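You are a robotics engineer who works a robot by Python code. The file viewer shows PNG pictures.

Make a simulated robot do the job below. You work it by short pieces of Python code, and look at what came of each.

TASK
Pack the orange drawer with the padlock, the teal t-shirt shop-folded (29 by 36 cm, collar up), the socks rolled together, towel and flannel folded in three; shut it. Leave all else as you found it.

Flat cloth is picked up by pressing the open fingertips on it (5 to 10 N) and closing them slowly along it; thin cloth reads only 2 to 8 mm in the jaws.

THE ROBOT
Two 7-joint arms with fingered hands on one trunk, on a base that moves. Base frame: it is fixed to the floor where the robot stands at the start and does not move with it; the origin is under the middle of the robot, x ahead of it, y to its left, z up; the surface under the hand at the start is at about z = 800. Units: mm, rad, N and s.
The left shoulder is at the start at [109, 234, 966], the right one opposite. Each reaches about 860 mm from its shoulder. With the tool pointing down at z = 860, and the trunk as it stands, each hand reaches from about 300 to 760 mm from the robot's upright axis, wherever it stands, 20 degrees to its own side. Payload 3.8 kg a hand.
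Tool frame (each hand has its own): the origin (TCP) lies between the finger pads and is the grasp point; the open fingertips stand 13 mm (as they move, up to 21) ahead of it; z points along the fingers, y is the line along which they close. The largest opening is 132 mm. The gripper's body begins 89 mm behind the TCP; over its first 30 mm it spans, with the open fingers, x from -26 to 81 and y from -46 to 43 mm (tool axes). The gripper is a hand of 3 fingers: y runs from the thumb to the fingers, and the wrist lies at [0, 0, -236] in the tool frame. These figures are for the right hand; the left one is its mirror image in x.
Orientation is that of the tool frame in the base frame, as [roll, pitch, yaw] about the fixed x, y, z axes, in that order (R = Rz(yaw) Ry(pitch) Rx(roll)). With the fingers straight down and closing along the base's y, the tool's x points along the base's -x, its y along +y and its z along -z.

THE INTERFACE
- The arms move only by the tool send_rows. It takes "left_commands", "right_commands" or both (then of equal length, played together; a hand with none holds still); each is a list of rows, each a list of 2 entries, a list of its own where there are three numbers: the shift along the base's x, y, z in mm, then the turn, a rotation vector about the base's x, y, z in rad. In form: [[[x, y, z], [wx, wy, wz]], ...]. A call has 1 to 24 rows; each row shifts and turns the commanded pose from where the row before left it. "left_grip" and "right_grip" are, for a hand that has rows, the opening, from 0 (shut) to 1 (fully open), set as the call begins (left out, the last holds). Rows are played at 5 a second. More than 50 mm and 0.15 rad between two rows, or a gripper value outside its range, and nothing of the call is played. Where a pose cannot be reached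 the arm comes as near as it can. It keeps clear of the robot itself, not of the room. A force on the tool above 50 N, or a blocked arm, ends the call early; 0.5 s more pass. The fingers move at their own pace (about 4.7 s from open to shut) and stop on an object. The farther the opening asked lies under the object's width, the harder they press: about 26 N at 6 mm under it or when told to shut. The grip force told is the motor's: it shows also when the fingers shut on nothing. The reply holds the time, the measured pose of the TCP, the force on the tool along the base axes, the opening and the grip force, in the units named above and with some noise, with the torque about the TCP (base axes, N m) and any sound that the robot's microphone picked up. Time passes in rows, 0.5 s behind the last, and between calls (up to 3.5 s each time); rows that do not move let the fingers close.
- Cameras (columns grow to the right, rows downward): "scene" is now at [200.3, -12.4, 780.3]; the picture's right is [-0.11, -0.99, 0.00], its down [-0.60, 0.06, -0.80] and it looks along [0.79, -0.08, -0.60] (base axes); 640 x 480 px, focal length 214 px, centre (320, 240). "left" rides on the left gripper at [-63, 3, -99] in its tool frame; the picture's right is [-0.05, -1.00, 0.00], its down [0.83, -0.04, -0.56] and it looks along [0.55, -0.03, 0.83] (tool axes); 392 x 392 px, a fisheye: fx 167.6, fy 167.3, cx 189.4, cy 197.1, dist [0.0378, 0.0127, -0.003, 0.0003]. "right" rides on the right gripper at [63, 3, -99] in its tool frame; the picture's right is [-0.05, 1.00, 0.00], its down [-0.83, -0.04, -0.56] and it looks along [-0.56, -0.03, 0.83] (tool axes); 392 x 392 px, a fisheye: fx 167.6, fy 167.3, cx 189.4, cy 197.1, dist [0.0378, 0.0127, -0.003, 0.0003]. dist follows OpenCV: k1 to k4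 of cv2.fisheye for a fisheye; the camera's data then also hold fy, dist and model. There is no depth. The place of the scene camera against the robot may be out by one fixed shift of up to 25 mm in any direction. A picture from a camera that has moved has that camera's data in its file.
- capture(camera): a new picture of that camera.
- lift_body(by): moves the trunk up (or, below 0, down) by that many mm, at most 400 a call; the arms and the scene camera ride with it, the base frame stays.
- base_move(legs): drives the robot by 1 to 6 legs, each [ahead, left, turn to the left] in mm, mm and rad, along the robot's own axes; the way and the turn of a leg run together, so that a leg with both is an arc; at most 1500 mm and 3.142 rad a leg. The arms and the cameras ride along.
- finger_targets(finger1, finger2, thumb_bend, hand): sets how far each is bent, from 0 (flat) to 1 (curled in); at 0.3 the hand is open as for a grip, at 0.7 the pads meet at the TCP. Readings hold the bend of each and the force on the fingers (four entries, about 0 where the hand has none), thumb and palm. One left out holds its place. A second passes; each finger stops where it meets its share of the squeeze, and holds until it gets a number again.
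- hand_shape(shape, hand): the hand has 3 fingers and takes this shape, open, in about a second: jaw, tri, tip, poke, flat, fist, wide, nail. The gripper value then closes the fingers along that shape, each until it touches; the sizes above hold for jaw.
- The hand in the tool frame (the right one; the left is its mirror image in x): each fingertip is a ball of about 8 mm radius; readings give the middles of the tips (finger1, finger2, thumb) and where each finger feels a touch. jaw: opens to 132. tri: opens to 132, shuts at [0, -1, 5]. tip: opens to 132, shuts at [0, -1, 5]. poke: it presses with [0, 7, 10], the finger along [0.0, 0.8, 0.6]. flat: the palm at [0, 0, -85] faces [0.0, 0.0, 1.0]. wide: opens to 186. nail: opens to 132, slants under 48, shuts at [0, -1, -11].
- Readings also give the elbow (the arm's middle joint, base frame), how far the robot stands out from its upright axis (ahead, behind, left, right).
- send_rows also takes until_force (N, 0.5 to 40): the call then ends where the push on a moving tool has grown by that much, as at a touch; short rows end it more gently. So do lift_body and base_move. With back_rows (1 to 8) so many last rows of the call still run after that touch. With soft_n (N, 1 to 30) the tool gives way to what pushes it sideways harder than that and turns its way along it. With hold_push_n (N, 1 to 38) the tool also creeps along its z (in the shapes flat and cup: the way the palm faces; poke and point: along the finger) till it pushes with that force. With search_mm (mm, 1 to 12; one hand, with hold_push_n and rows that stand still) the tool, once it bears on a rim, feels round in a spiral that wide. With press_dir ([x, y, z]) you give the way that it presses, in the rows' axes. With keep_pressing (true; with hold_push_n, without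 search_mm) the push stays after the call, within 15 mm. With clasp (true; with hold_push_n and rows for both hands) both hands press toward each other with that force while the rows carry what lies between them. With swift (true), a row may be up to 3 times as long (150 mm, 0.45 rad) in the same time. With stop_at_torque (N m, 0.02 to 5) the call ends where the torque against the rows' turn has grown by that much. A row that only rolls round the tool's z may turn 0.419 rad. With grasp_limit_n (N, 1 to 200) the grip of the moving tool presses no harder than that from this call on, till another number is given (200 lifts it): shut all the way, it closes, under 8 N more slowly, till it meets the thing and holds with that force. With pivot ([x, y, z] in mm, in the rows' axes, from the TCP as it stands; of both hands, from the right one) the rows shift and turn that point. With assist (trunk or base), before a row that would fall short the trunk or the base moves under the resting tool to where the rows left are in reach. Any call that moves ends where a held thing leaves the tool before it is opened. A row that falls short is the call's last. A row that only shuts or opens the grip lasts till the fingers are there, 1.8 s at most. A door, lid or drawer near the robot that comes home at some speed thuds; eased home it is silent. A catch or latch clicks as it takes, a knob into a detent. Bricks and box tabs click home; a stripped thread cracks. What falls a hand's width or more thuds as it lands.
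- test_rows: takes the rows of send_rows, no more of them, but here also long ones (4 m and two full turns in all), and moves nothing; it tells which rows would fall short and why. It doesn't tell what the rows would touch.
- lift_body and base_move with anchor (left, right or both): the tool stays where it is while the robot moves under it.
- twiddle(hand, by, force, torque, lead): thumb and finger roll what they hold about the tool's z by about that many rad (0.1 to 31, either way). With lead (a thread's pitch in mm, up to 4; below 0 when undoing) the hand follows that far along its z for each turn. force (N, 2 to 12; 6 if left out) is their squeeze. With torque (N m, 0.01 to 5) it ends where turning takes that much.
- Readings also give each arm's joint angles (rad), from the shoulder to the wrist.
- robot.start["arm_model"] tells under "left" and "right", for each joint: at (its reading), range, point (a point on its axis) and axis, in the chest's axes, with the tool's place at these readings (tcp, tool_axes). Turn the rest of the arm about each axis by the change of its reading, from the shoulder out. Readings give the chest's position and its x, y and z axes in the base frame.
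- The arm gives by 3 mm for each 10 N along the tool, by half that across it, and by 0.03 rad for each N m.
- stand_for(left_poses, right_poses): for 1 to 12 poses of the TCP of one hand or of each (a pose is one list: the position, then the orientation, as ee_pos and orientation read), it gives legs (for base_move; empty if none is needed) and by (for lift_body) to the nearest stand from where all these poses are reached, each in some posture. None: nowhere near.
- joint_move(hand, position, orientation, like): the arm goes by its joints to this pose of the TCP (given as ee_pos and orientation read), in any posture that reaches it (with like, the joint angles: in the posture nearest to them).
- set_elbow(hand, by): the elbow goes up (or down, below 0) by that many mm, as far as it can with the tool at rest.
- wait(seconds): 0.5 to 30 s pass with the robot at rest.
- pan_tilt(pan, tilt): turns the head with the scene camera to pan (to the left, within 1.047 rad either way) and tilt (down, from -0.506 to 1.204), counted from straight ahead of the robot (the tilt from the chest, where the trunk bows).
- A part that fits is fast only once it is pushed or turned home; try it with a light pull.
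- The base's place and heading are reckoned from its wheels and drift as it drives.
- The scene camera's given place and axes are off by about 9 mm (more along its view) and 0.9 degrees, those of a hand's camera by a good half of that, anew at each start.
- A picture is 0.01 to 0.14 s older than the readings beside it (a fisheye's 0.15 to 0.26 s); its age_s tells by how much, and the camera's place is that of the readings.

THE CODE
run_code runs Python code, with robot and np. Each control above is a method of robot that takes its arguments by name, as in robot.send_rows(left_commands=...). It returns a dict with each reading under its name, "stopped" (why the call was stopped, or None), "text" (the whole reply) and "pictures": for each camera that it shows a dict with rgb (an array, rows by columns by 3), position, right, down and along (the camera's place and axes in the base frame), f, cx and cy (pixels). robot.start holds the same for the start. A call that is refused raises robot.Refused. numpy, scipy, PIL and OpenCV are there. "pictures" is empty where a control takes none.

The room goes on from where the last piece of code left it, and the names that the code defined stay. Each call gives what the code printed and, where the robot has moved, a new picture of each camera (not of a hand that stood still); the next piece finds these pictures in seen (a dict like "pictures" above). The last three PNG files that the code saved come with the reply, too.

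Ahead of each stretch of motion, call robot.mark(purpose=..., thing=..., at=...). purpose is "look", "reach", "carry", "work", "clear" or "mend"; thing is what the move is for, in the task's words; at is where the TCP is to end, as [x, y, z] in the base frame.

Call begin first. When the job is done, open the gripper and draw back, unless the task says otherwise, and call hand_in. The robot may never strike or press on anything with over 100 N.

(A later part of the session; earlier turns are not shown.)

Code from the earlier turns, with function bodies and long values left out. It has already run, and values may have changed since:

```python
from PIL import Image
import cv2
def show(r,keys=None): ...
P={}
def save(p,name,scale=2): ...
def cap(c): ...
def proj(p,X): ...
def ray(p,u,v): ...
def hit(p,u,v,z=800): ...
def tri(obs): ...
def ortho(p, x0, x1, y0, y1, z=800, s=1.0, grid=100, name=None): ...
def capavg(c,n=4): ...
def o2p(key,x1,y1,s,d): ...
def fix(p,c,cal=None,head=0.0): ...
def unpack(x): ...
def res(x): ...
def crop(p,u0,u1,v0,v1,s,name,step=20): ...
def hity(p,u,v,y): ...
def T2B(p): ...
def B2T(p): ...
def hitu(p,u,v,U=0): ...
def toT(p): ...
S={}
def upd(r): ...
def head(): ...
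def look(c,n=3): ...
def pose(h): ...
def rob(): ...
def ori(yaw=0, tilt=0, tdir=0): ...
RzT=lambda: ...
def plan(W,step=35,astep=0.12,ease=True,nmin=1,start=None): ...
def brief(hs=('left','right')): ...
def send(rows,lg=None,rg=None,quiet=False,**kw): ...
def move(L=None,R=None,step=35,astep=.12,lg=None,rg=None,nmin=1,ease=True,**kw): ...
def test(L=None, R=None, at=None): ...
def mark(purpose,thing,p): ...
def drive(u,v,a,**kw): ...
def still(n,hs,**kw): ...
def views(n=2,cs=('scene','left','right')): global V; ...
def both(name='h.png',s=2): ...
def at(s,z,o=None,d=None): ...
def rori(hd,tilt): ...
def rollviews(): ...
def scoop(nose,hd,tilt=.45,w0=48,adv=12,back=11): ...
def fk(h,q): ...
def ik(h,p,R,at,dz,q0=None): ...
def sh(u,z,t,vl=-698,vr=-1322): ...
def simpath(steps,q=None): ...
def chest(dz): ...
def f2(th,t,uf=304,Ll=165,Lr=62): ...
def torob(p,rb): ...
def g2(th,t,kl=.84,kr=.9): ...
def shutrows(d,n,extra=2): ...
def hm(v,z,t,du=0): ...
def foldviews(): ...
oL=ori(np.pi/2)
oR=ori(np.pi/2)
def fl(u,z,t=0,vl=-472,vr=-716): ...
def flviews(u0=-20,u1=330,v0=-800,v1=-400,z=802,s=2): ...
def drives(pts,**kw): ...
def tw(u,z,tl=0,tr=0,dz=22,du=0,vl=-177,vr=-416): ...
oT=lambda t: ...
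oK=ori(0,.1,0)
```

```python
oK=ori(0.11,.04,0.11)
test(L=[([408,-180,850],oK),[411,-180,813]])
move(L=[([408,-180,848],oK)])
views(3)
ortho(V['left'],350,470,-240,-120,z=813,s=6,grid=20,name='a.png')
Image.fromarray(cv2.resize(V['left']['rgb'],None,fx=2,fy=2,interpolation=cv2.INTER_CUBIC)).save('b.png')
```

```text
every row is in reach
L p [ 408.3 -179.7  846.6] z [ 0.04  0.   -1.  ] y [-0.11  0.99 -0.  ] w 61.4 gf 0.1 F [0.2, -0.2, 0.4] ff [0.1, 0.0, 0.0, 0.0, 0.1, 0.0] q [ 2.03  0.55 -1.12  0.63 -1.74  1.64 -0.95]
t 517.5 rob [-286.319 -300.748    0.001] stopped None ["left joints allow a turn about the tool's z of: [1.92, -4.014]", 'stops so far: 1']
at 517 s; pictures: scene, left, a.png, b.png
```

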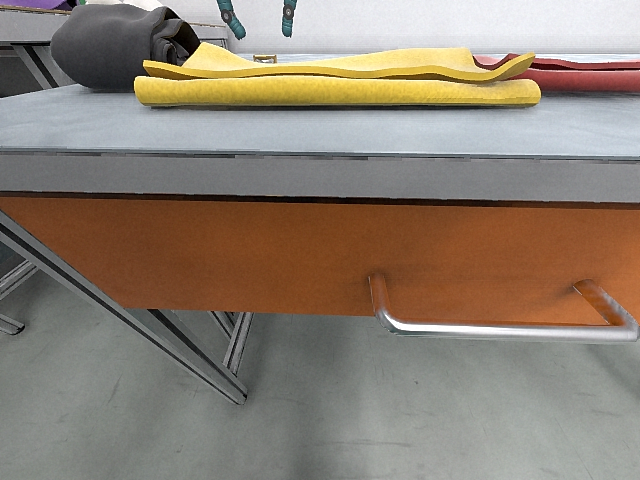

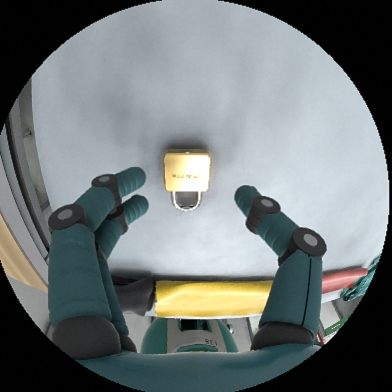

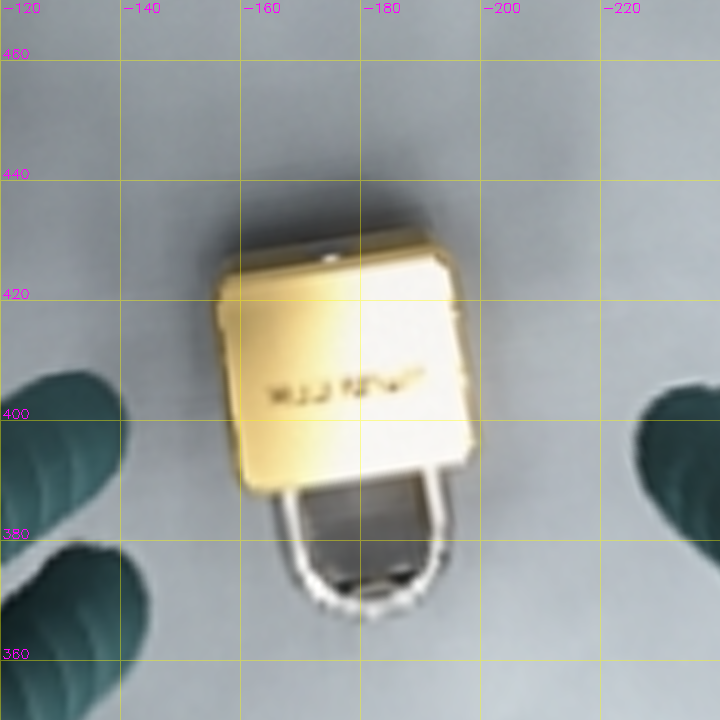

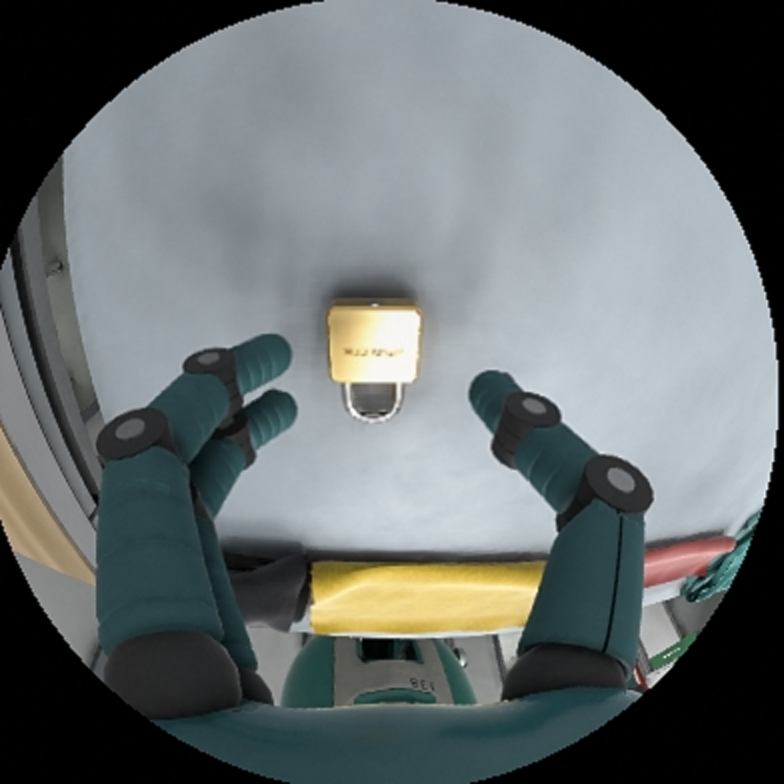

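```python
move(L=[[408,-177.5,813]],lg=50/132,step=10,quiet=True)
still(4,['left'],lg=30/132)
mark('carry','padlock',[300,-150,910])
move(L=[[406,-177,835],([330,-150,905],ori(0.05))],step=25)
views(2);both()
```

```text
L p [ 407.5 -178.3  812.8] z [ 0.04  0.   -1.  ] y [-0.11  0.99 -0.  ] w 35.9 gf 25.2 F [0.3, -0.1, 0.4] ff [12.1, 11.9, 0.0, 0.1, 23.8, 0.0] q [ 1.98  0.55 -1.13  0.65 -1.75  1.59 -0.94]
t 520.4 rob [-286.319 -300.748    0.001] stopped None ["left joints allow a turn about the tool's z of: [1.92, -4.014]", 'stops so far: 1']
L p [ 330.1 -149.2  905.7] z [ 0. -0. -1.] y [-0.05  1.   -0.  ] w 35.9 gf 26.1 F [0.4, 0.0, -1.0] ff [12.0, 11.9, 0.0, 0.0, 23.8, 0.0] q [ 1.98  0.86 -1.04  1.23 -1.61  1.81 -0.71]
t 522.3 rob [-286.305 -300.847    0.001] stopped None ["left joints allow a turn about the tool's z of: [2.269, -3.665]", 'stops so far: 1']
at 522 s; pictures: scene, left, h.png
```

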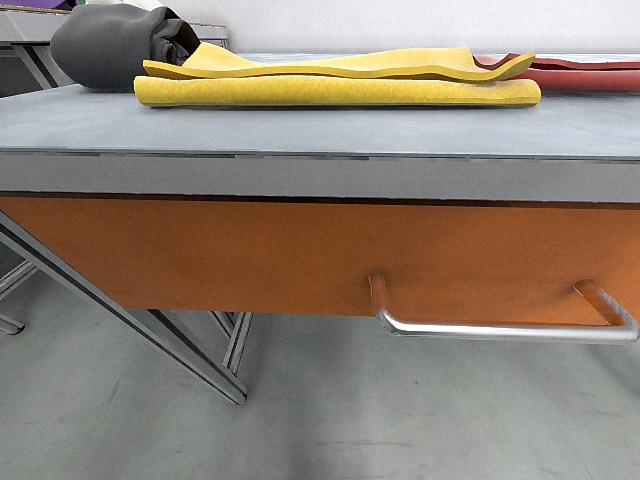

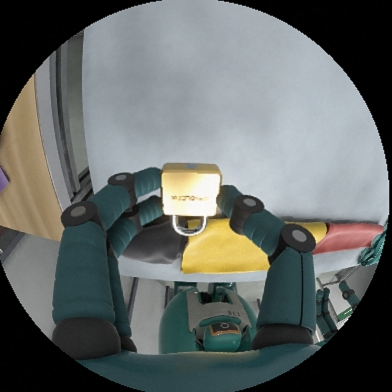

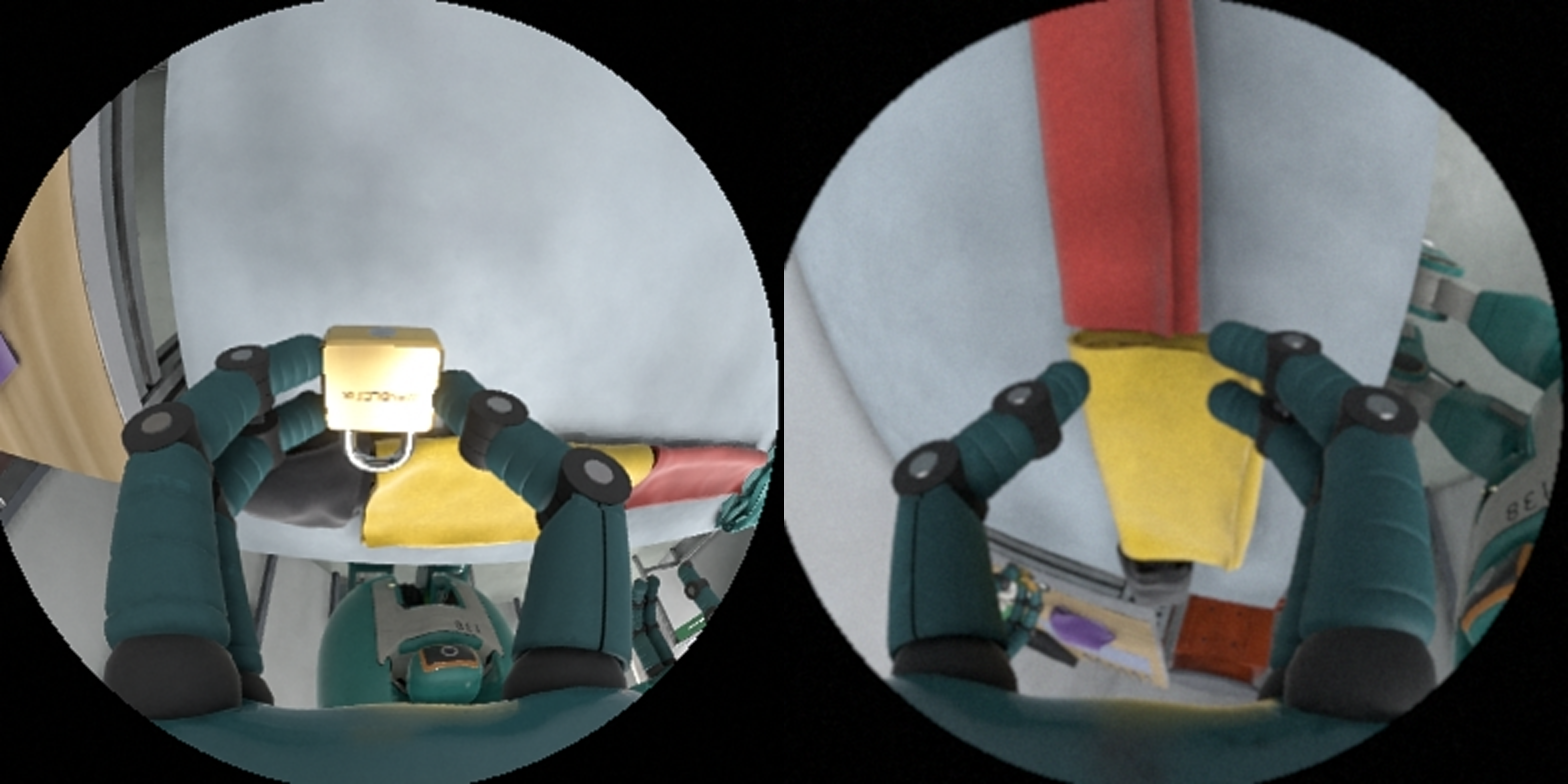

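```python
mark('reach','orange drawer',[-33,-410,698])
drive(-700,-240,0.0)
upd(robot.pan_tilt(pan=-0.3,tilt=0.1))
oH=lambda t:ori(np.pi/2,t,0)
test(R=[([-120,-410,760],oH(1.0)),[-34,-410,697],([-200,-410,697],oH(.8)),([-340,-410,697],oH(.55)),([-420,-410,697],oH(.5))])
move(R=[([-105,-410,742],oH(1.0))],rg=44/132)
views(3);P['h0']=V
Image.fromarray(cv2.resize(V['right']['rgb'],None,fx=3,fy=3,interpolation=cv2.INTER_CUBIC)).save('b.png')
Image.fromarray(cv2.resize(V['scene']['rgb'],None,fx=2,fy=2,interpolation=cv2.INTER_CUBIC)).save('a.png')
```

```text
L p [-94.5 -87.2 905.9] z [-0. -0. -1.] y [-0.05  1.   -0.  ] w 35.9 gf 25.4 F [0.2, 0.0, -0.8] ff [11.9, 12.1, 0.0, 0.0, 24.0, 0.0] q [ 1.98  0.86 -1.04  1.22 -1.61  1.81 -0.71]
R p [-293.8 -407.9  914.8] z [ 0.29  0.   -0.96] y [-0.96 -0.   -0.29] w 39.8 gf 0.1 F [-0.4, -0.1, 0.3] ff [0.0, 0.0, 0.1, 0.1, 0.1, 0.0] q [ 1.66  1.2  -0.65  2.39  1.53 -1.88 -1.64]
t 525.2 rob [-716.247 -234.324    0.001] stopped None ['stops so far: 1']
right hand would fall short: row 4, 5 (row 4: joint 4 at its end (1 is at the shoulder); short by 31.0 mm and 0.052 rad; the last pose is in reach with the trunk moved by 100.0 mm; with assist the robot looks for a place from which the rows are in reach)
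R p [-104.6 -410.1  742.4] z [ 0.84  0.   -0.54] y [-0.54 -0.   -0.84] w 43.4 gf 0.1 F [-0.1, -0.3, 0.1] ff [0.0, 0.1, 0.0, 0.0, 0.1, 0.1] q [ 1.24  1.03 -1.07  2.05  0.08 -1.26 -1.66]
t 529.2 rob [-716.544 -234.367    0.001] stopped None ["right joints allow a turn about the tool's z of: [4.189, -2.443]", 'stops so far: 1']
at 529 s; pictures: scene, right, left, b.png, a.png
```

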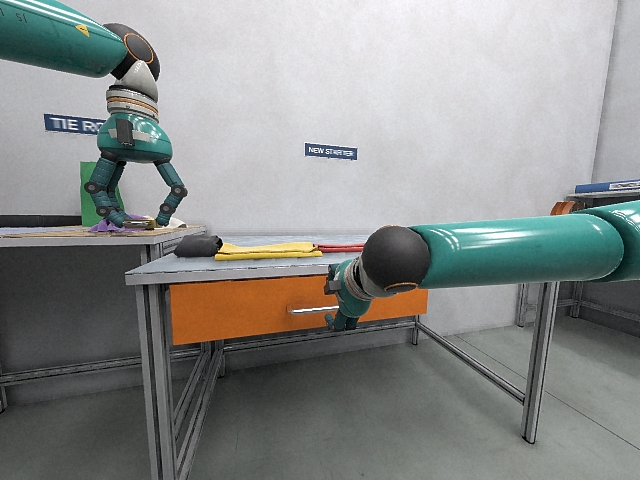

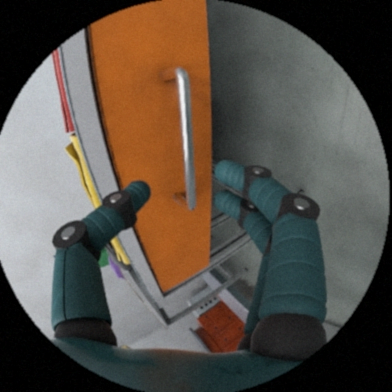

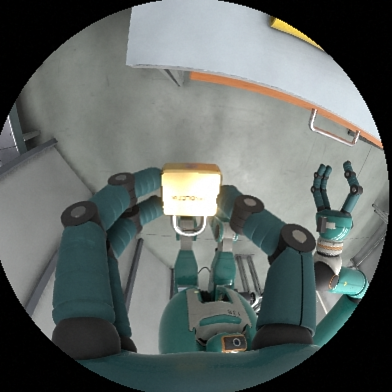

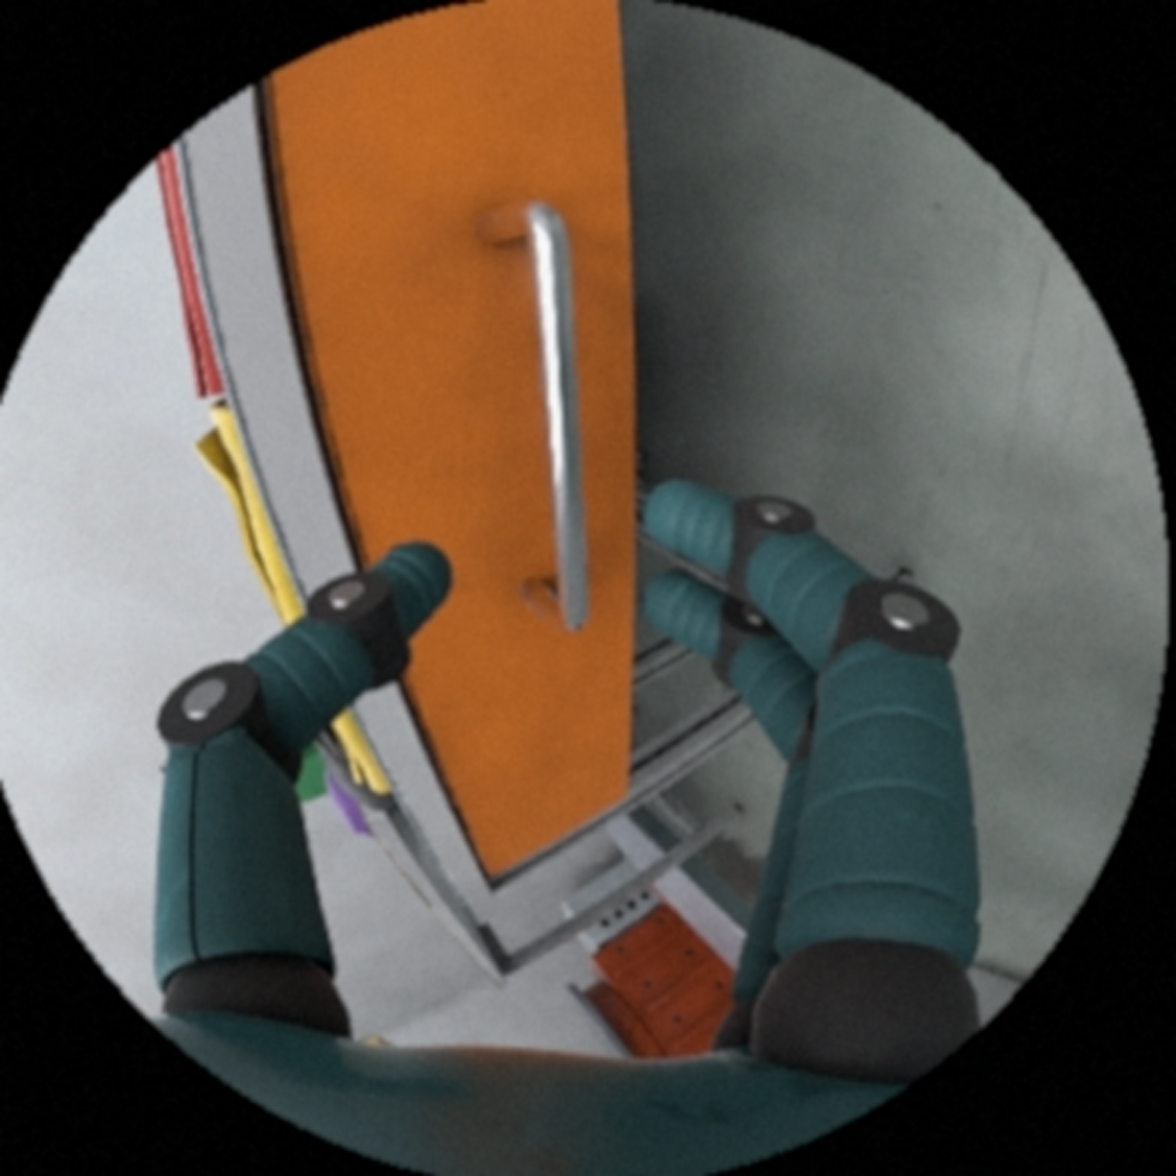

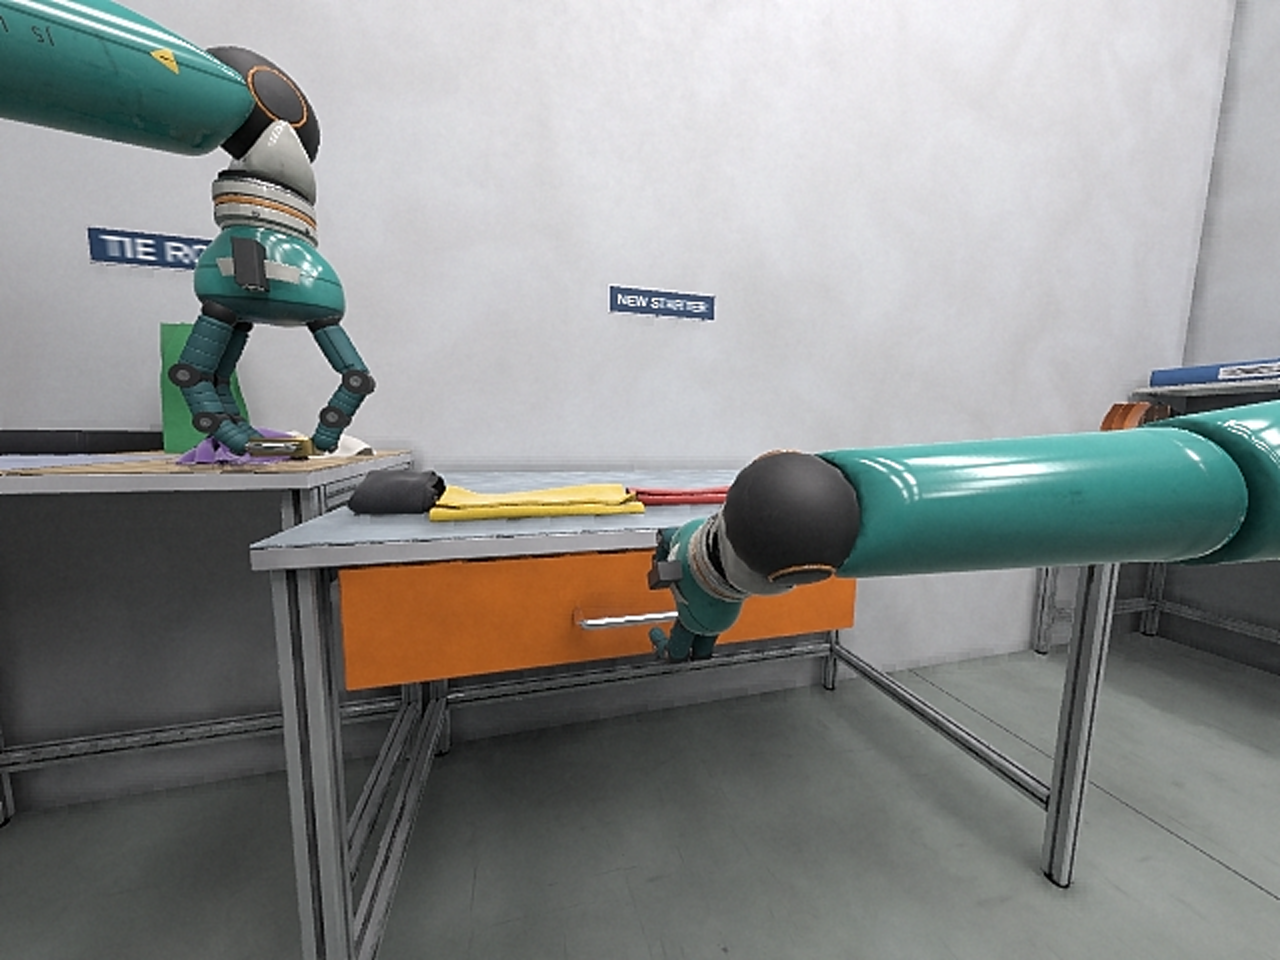

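```python
crop(V['left'],290,380,90,160,10,'a.png',step=10)
print(tri([(V['right'],191.5,205),(V['scene'],292,312),(V['left'],311.5,128)]))
print(tri([(V['right'],181.5,73),(V['left'],356,144.5)]))
print(tri([(V['right'],191.5,205),(V['left'],311.5,128)]))
for u in(-30,-36,-42):
    d=ray(V['right'],186,140);t=(u-V['right']['position'][0])/d[0];print(V['right']['position']+t*d)
ortho(V['left'],-100,100,-700,50,z=798,s=2,grid=50,name='b.png')
```

```text
(array([ -36.846, -338.838,  695.073]), [2.818473907176882, 2.0301903440391236, 2.461827988192339])
(array([ -36.703, -497.063,  698.072]), [1.0498423500141525, 1.0498423500141028])
(array([ -37.614, -340.584,  694.099]), [2.197533842444247, 2.197533842444158])
[ -30.    -425.805  693.068]
[ -36.    -427.543  696.714]
[ -42.    -429.28   700.359]
at 529 s; pictures: a.png, b.png
```

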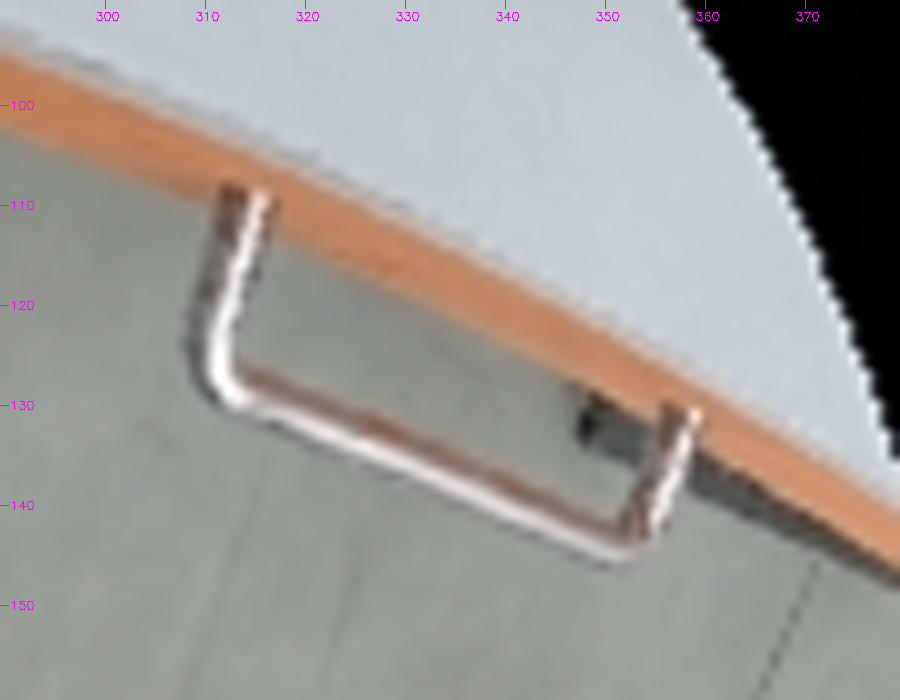

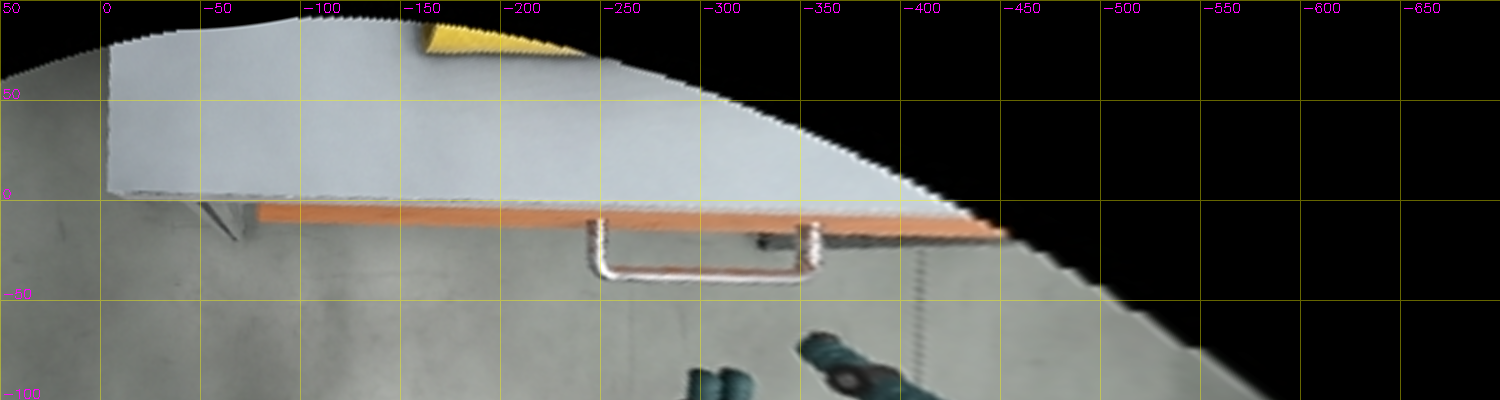

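```python
move(R=[[-60,-418,712],[-34,-418,695]],rg=30/132,step=16,quiet=True)
still(6,['right'],rg=0)
mark('work','orange drawer',[-280,-413,695])
wr=[([-150,-416,695],oH(.85)),([-280,-413,695],oH(.55))]
test(R=wr)
move(R=wr,step=14,soft_n=6)
views(3);P['d0']=V;both()
Image.fromarray(cv2.resize(V['scene']['rgb'],None,fx=2,fy=2,interpolation=cv2.INTER_CUBIC)).save('a.png')
```

```text
R p [ -30.4 -418.6  694.4] z [ 0.84 -0.   -0.54] y [-0.54 -0.   -0.84] w 0.0 gf 25.6 F [6.1, -0.3, 0.0] ff [0.0, 0.0, 0.1, 0.0, 20.1, 0.0] q [ 1.28  0.92 -1.09  1.69  0.07 -1.01 -1.69]
t 533.4 rob [-716.445 -234.352    0.001] stopped None ["right joints allow a turn about the tool's z of: [4.538, -2.443]", 'stops so far: 1']
every row is in reach
R p [-281.1 -413.5  690.4] z [ 0.54 -0.01 -0.84] y [-0.84  0.   -0.54] w 0.0 gf 25.7 F [3.6, 0.9, -5.6] ff [0.0, 0.0, 0.0, 0.0, 0.0, 0.0] q [ 1.12  1.11 -1.1   2.43  0.4  -1.55 -1.61]
t 537.9 rob [-716.558 -234.268    0.001] stopped None ["right joints allow a turn about the tool's z of: [4.189, -2.443]", 'stops so far: 1']
at 538 s; pictures: scene, right, h.png, a.png
```

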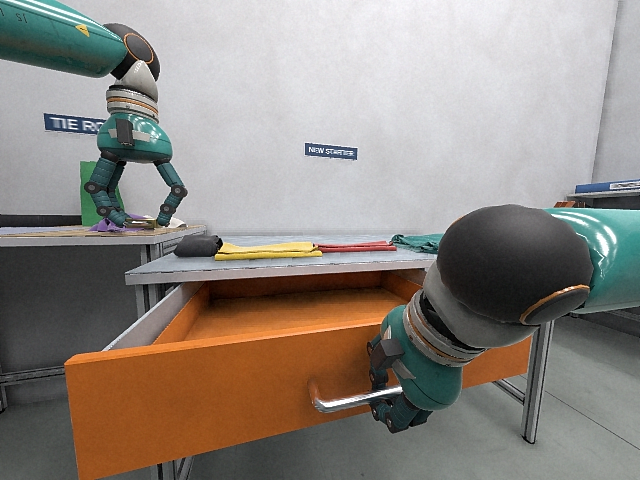

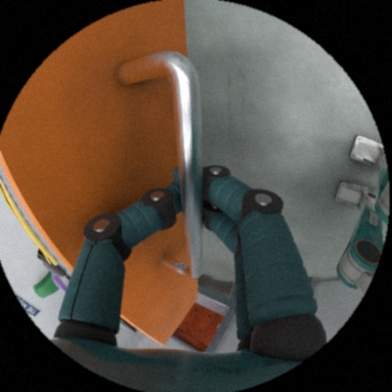

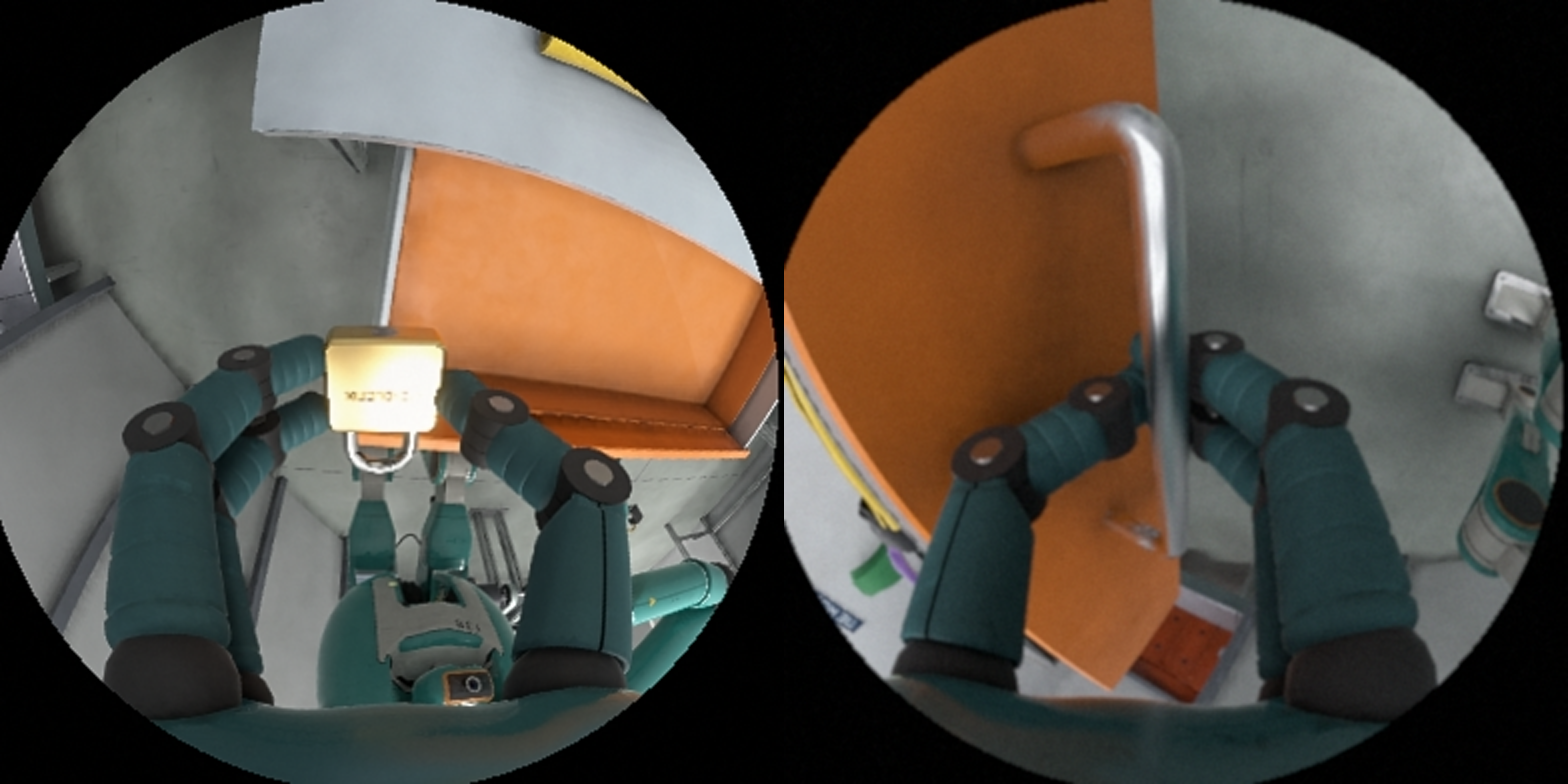

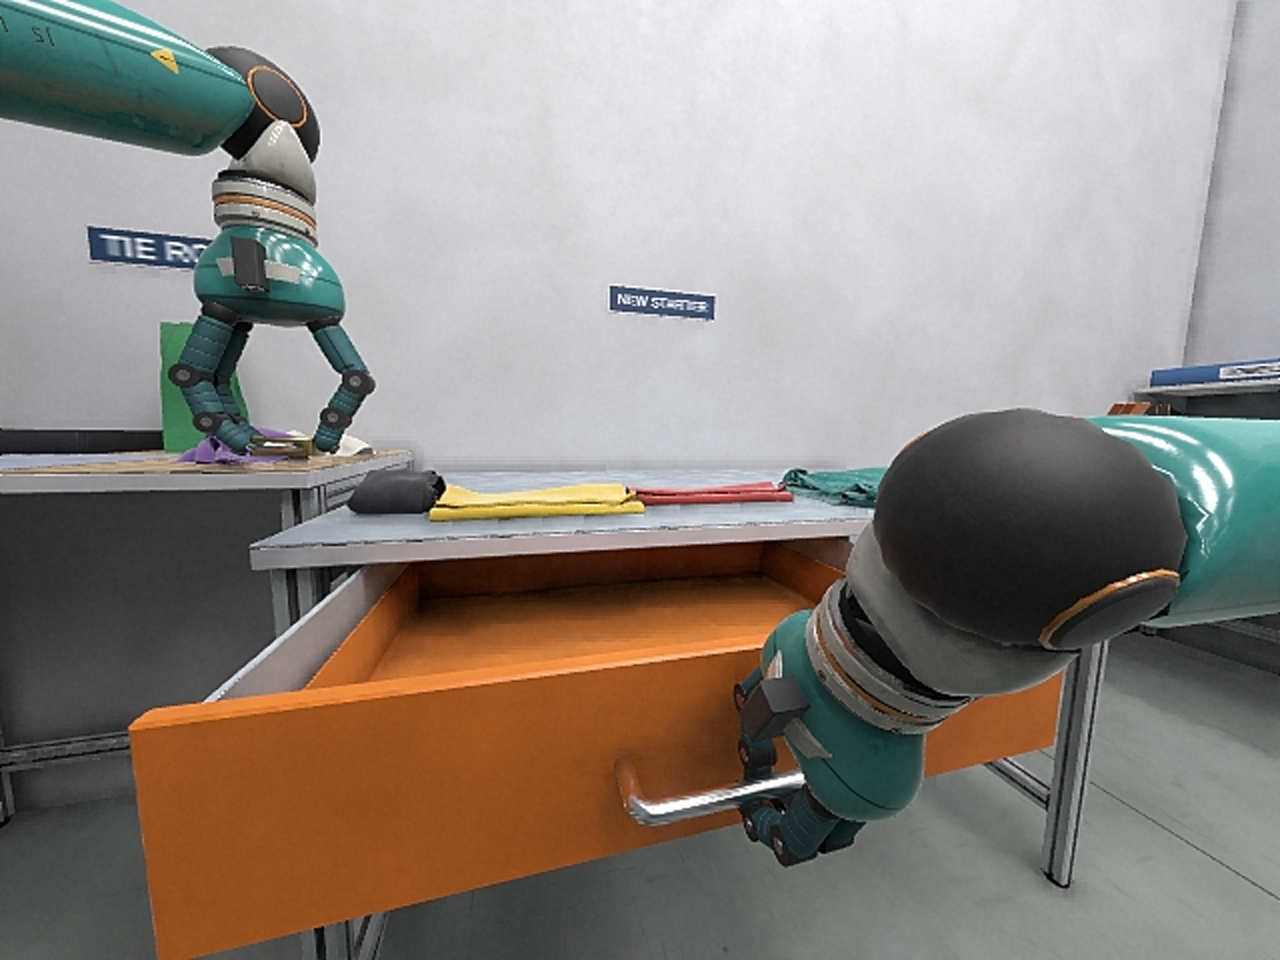

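```python
views(5);P['d0']=V
crop(V['scene'],60,460,255,385,4,'a.png');crop(V['left'],170,392,50,260,5,'b.png')
for z in(640,650,660):
    print(z,'backL',hit(V['scene'],208.5,302,z).round(),'backR',hit(V['scene'],381,287,z).round(),'leftwall',hit(V['scene'],185,337,z).round(),'| frontR',hit(V['left'],353,202,z).round(),'Rwall',hit(V['left'],380,146,z).round(),'front',hit(V['left'],240,188,z).round(),'L',hit(V['left'],201,120,z).round())
```

```text
640 backL [ 220. -111.  640.] backR [ 209. -726.  640.] leftwall [  19. -102.  640.] | frontR [-233. -721.  640.] Rwall [  -5. -715.  640.] front [-232. -234.  640.] L [ -77. -110.  640.]
650 backL [ 194. -117.  650.] backR [ 184. -710.  650.] leftwall [  -0. -108.  650.] | frontR [-227. -703.  650.] Rwall [  -6. -698.  650.] front [-227. -230.  650.] L [ -76. -109.  650.]
660 backL [ 168. -122.  660.] backR [ 158. -693.  660.] leftwall [ -19. -114.  660.] | frontR [-222. -686.  660.] Rwall [  -7. -680.  660.] front [-221. -225.  660.] L [ -75. -108.  660.]
at 538 s; pictures: a.png, b.png
```

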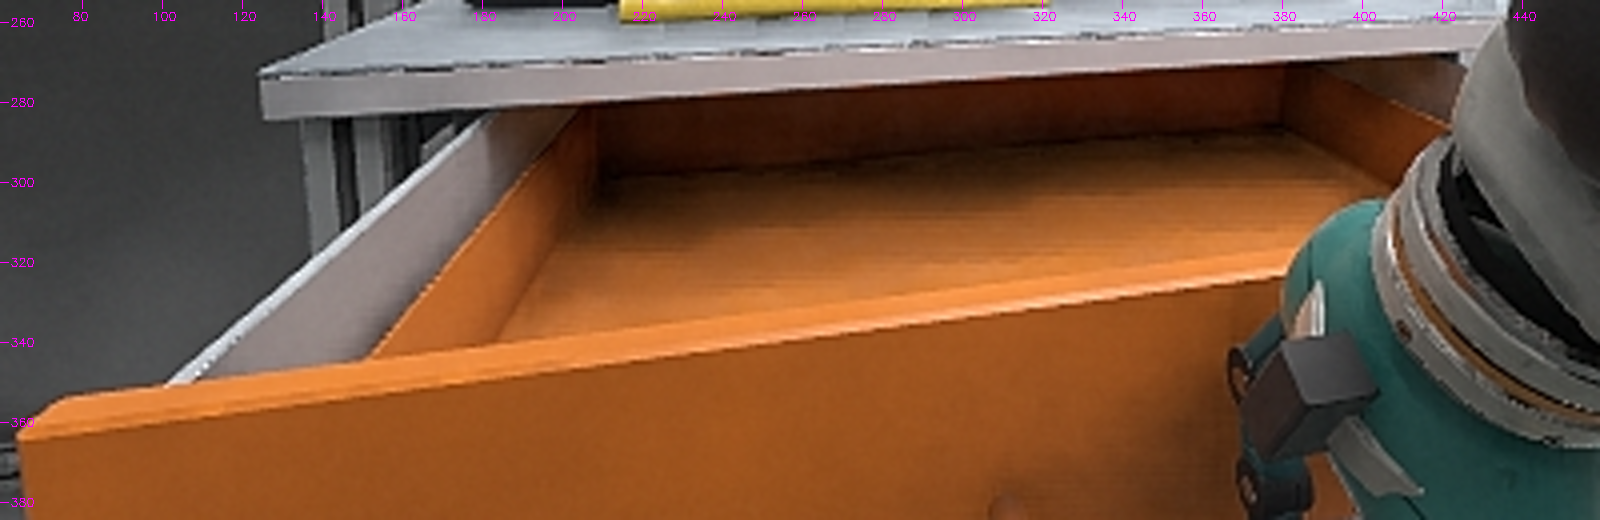

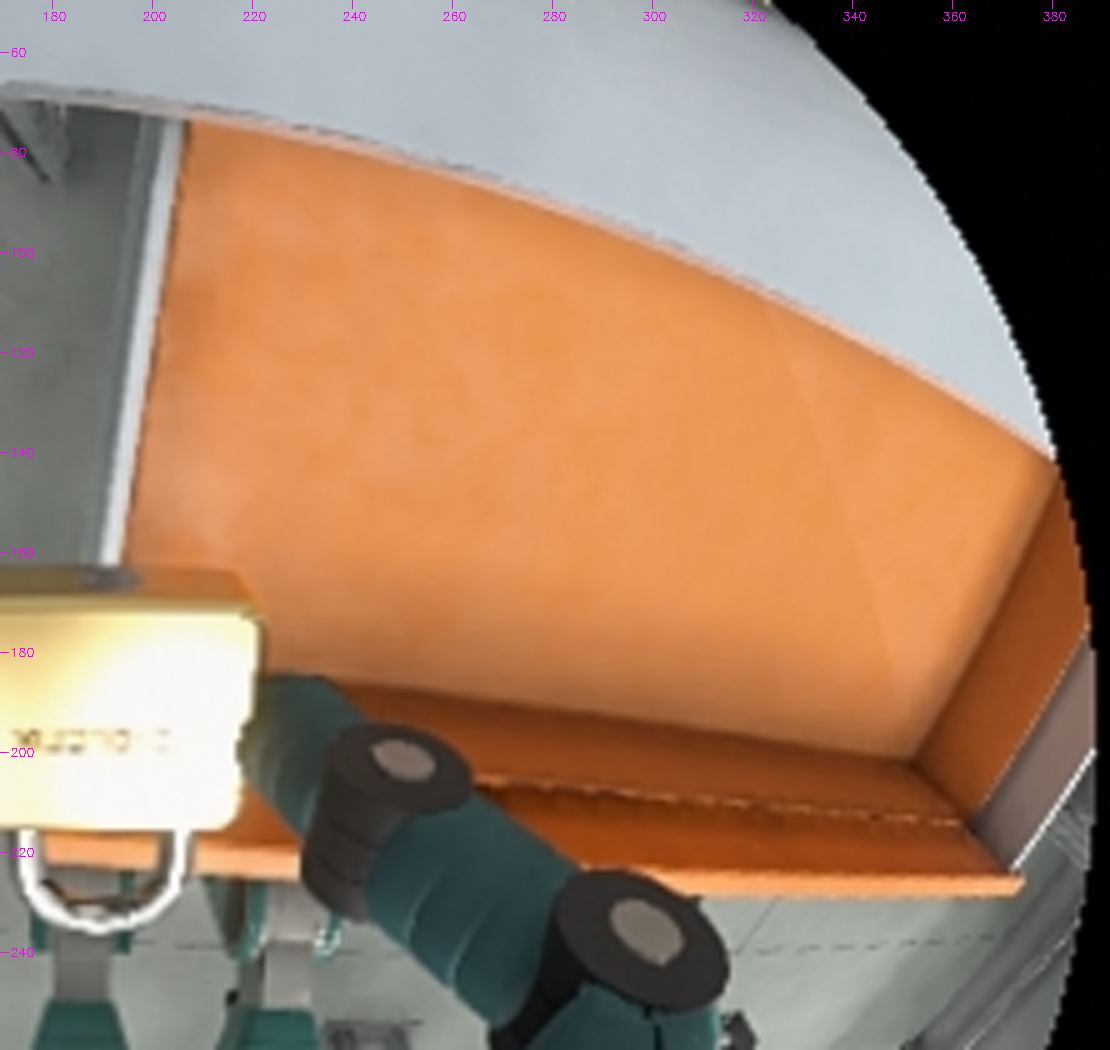

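```python
mark('work','orange drawer',[-440,-410,691])
r=upd(robot.base_move(legs=[[-185,3.7,0]],until_force=9));brief()
views(3);P['d1']=V;both()
Image.fromarray(cv2.resize(V['scene']['rgb'],None,fx=2,fy=2,interpolation=cv2.INTER_CUBIC)).save('a.png')
```

```text
L p [-281.8  -82.8  905.6] z [-0. -0. -1.] y [-0.05  1.   -0.  ] w 35.4 gf 23.5 F [0.3, -0.1, -0.7] ff [11.5, 10.8, 0.0, 0.0, 22.3, 0.0] q [ 1.98  0.85 -1.05  1.22 -1.61  1.81 -0.71]
R p [-469.3 -408.9  690.1] z [ 0.54 -0.01 -0.84] y [-0.84  0.   -0.54] w 0.0 gf 25.7 F [2.7, -0.2, -1.1] ff [0.0, 0.0, 0.0, 0.0, 0.0, 0.0] q [ 1.12  1.11 -1.1   2.43  0.4  -1.55 -1.61]
t 544.8 rob [-902.782 -231.798   -0.003] stopped None ['stops so far: 1']
at 545 s; pictures: scene, right, left, h.png, a.png
```

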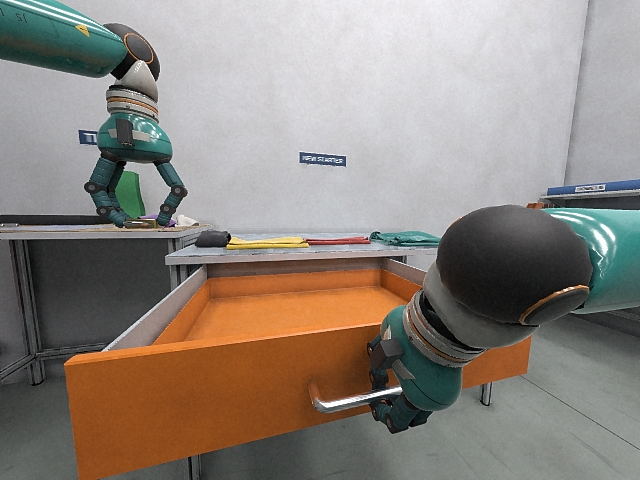

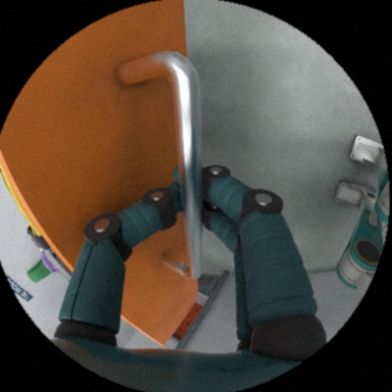

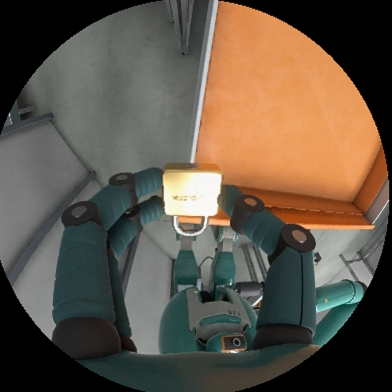

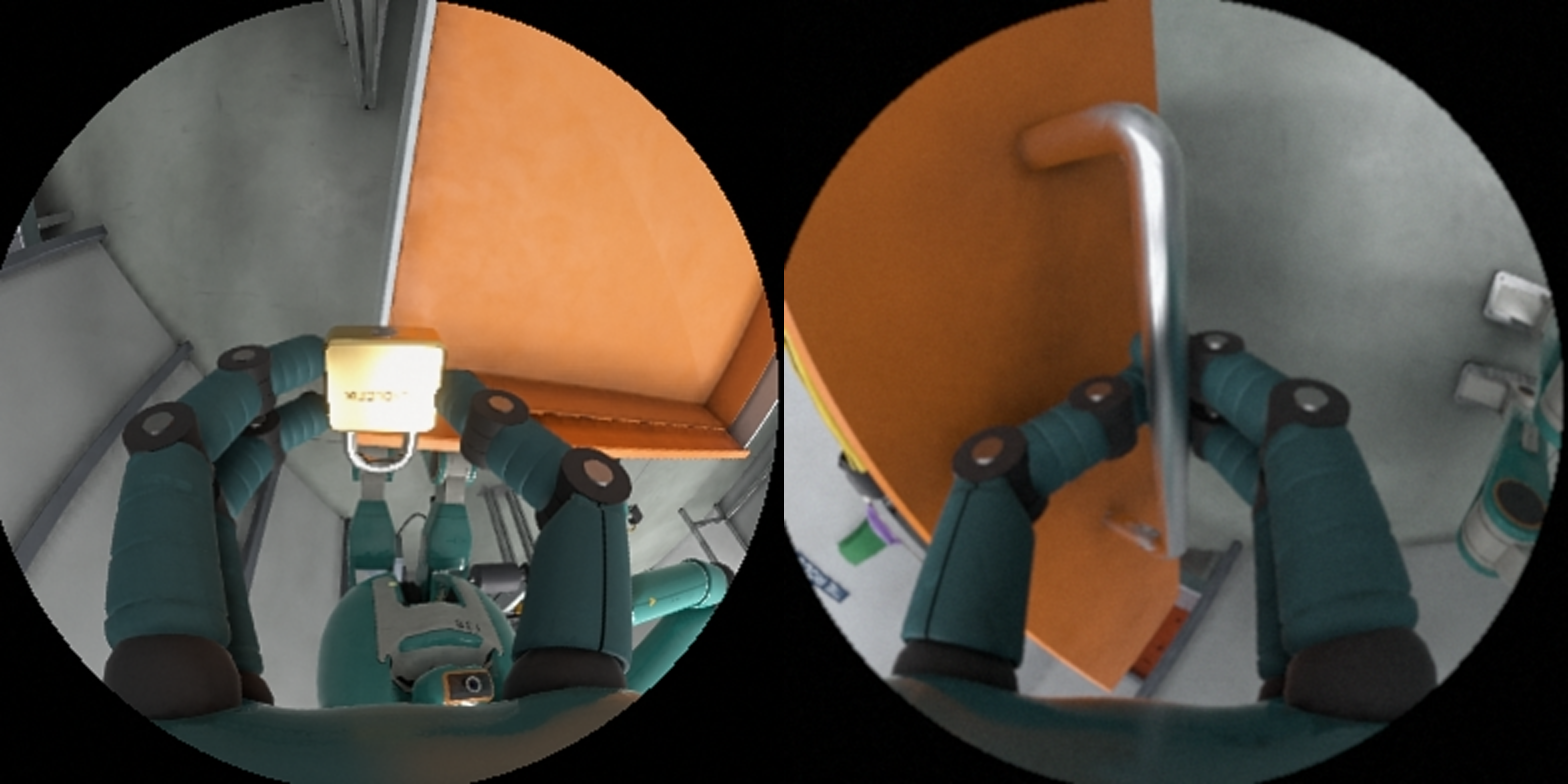

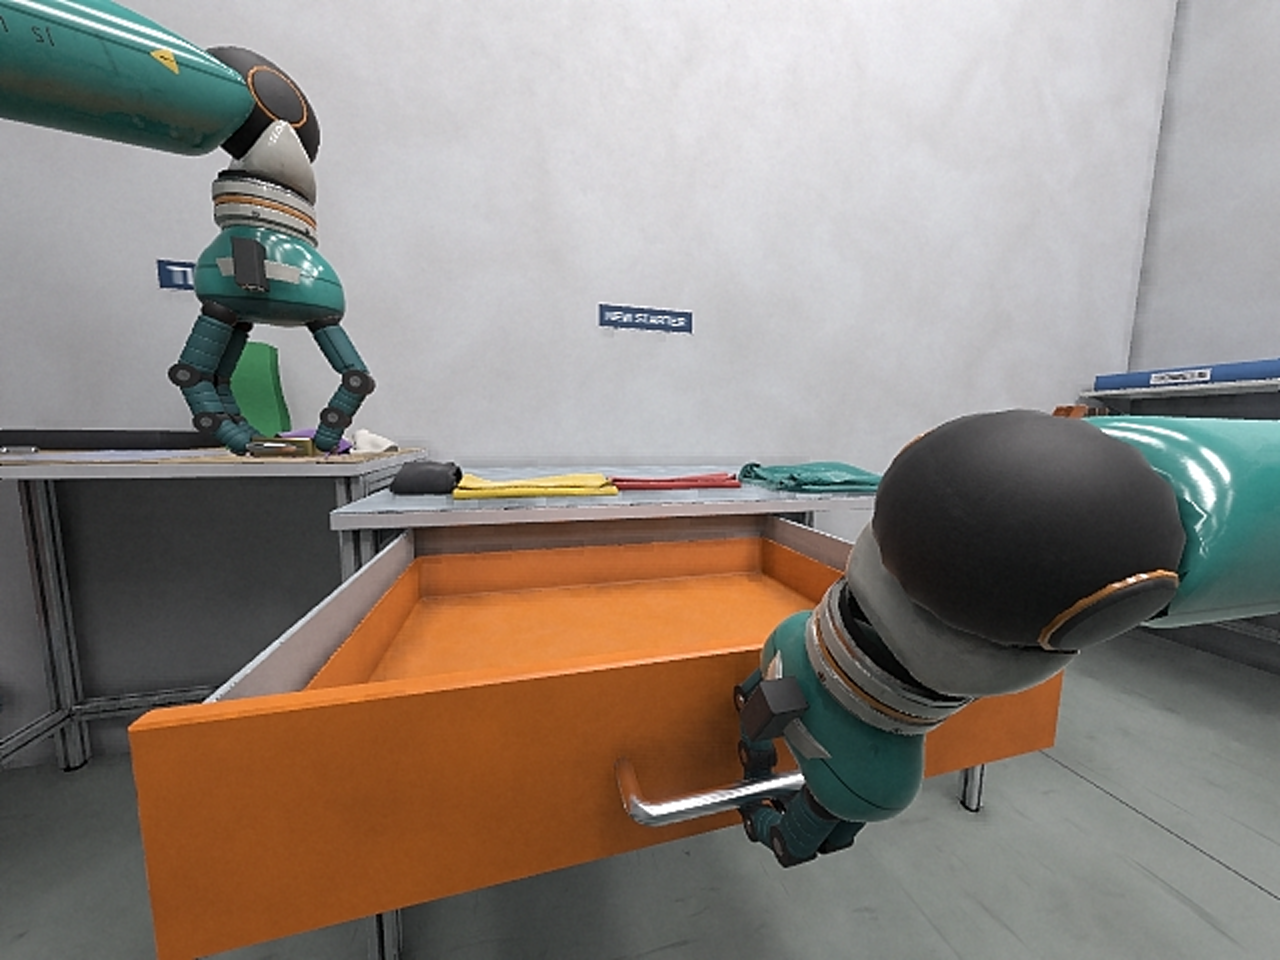

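```python
for z in(640,645,650):
    print(z,'backL',hit(V['scene'],209.5,299,z).round(),'backR',hit(V['scene'],381,286.5,z).round(),'leftwall',hit(V['scene'],185,337,z).round(),'| frontR',hit(V['left'],353,202,z).round(),'Rwall',hit(V['left'],380,146,z).round(),'front',hit(V['left'],240,188,z).round())
mark('clear','orange drawer',[-400,-480,900])
wr=[([-486,-409,712],oH(.5)),([-508,-420,760],oH(.25)),([-490,-450,830],oH(.05)),([-400,-480,900],oH(0))]
test(R=wr)
```

```text
640 backL [  60. -105.  640.] backR [  28. -727.  640.] leftwall [-168.  -98.  640.] | frontR [-421. -717.  640.] Rwall [-193. -712.  640.] front [-420. -230.  640.]
645 backL [  47. -107.  645.] backR [  15. -718.  645.] leftwall [-177. -100.  645.] | frontR [-418. -708.  645.] Rwall [-194. -703.  645.] front [-418. -228.  645.]
650 backL [  33. -110.  650.] backR [   2. -710.  650.] leftwall [-187. -103.  650.] | frontR [-416. -700.  650.] Rwall [-194. -695.  650.] front [-415. -226.  650.]
every row is in reach
at 545 s; pictures: scene
```

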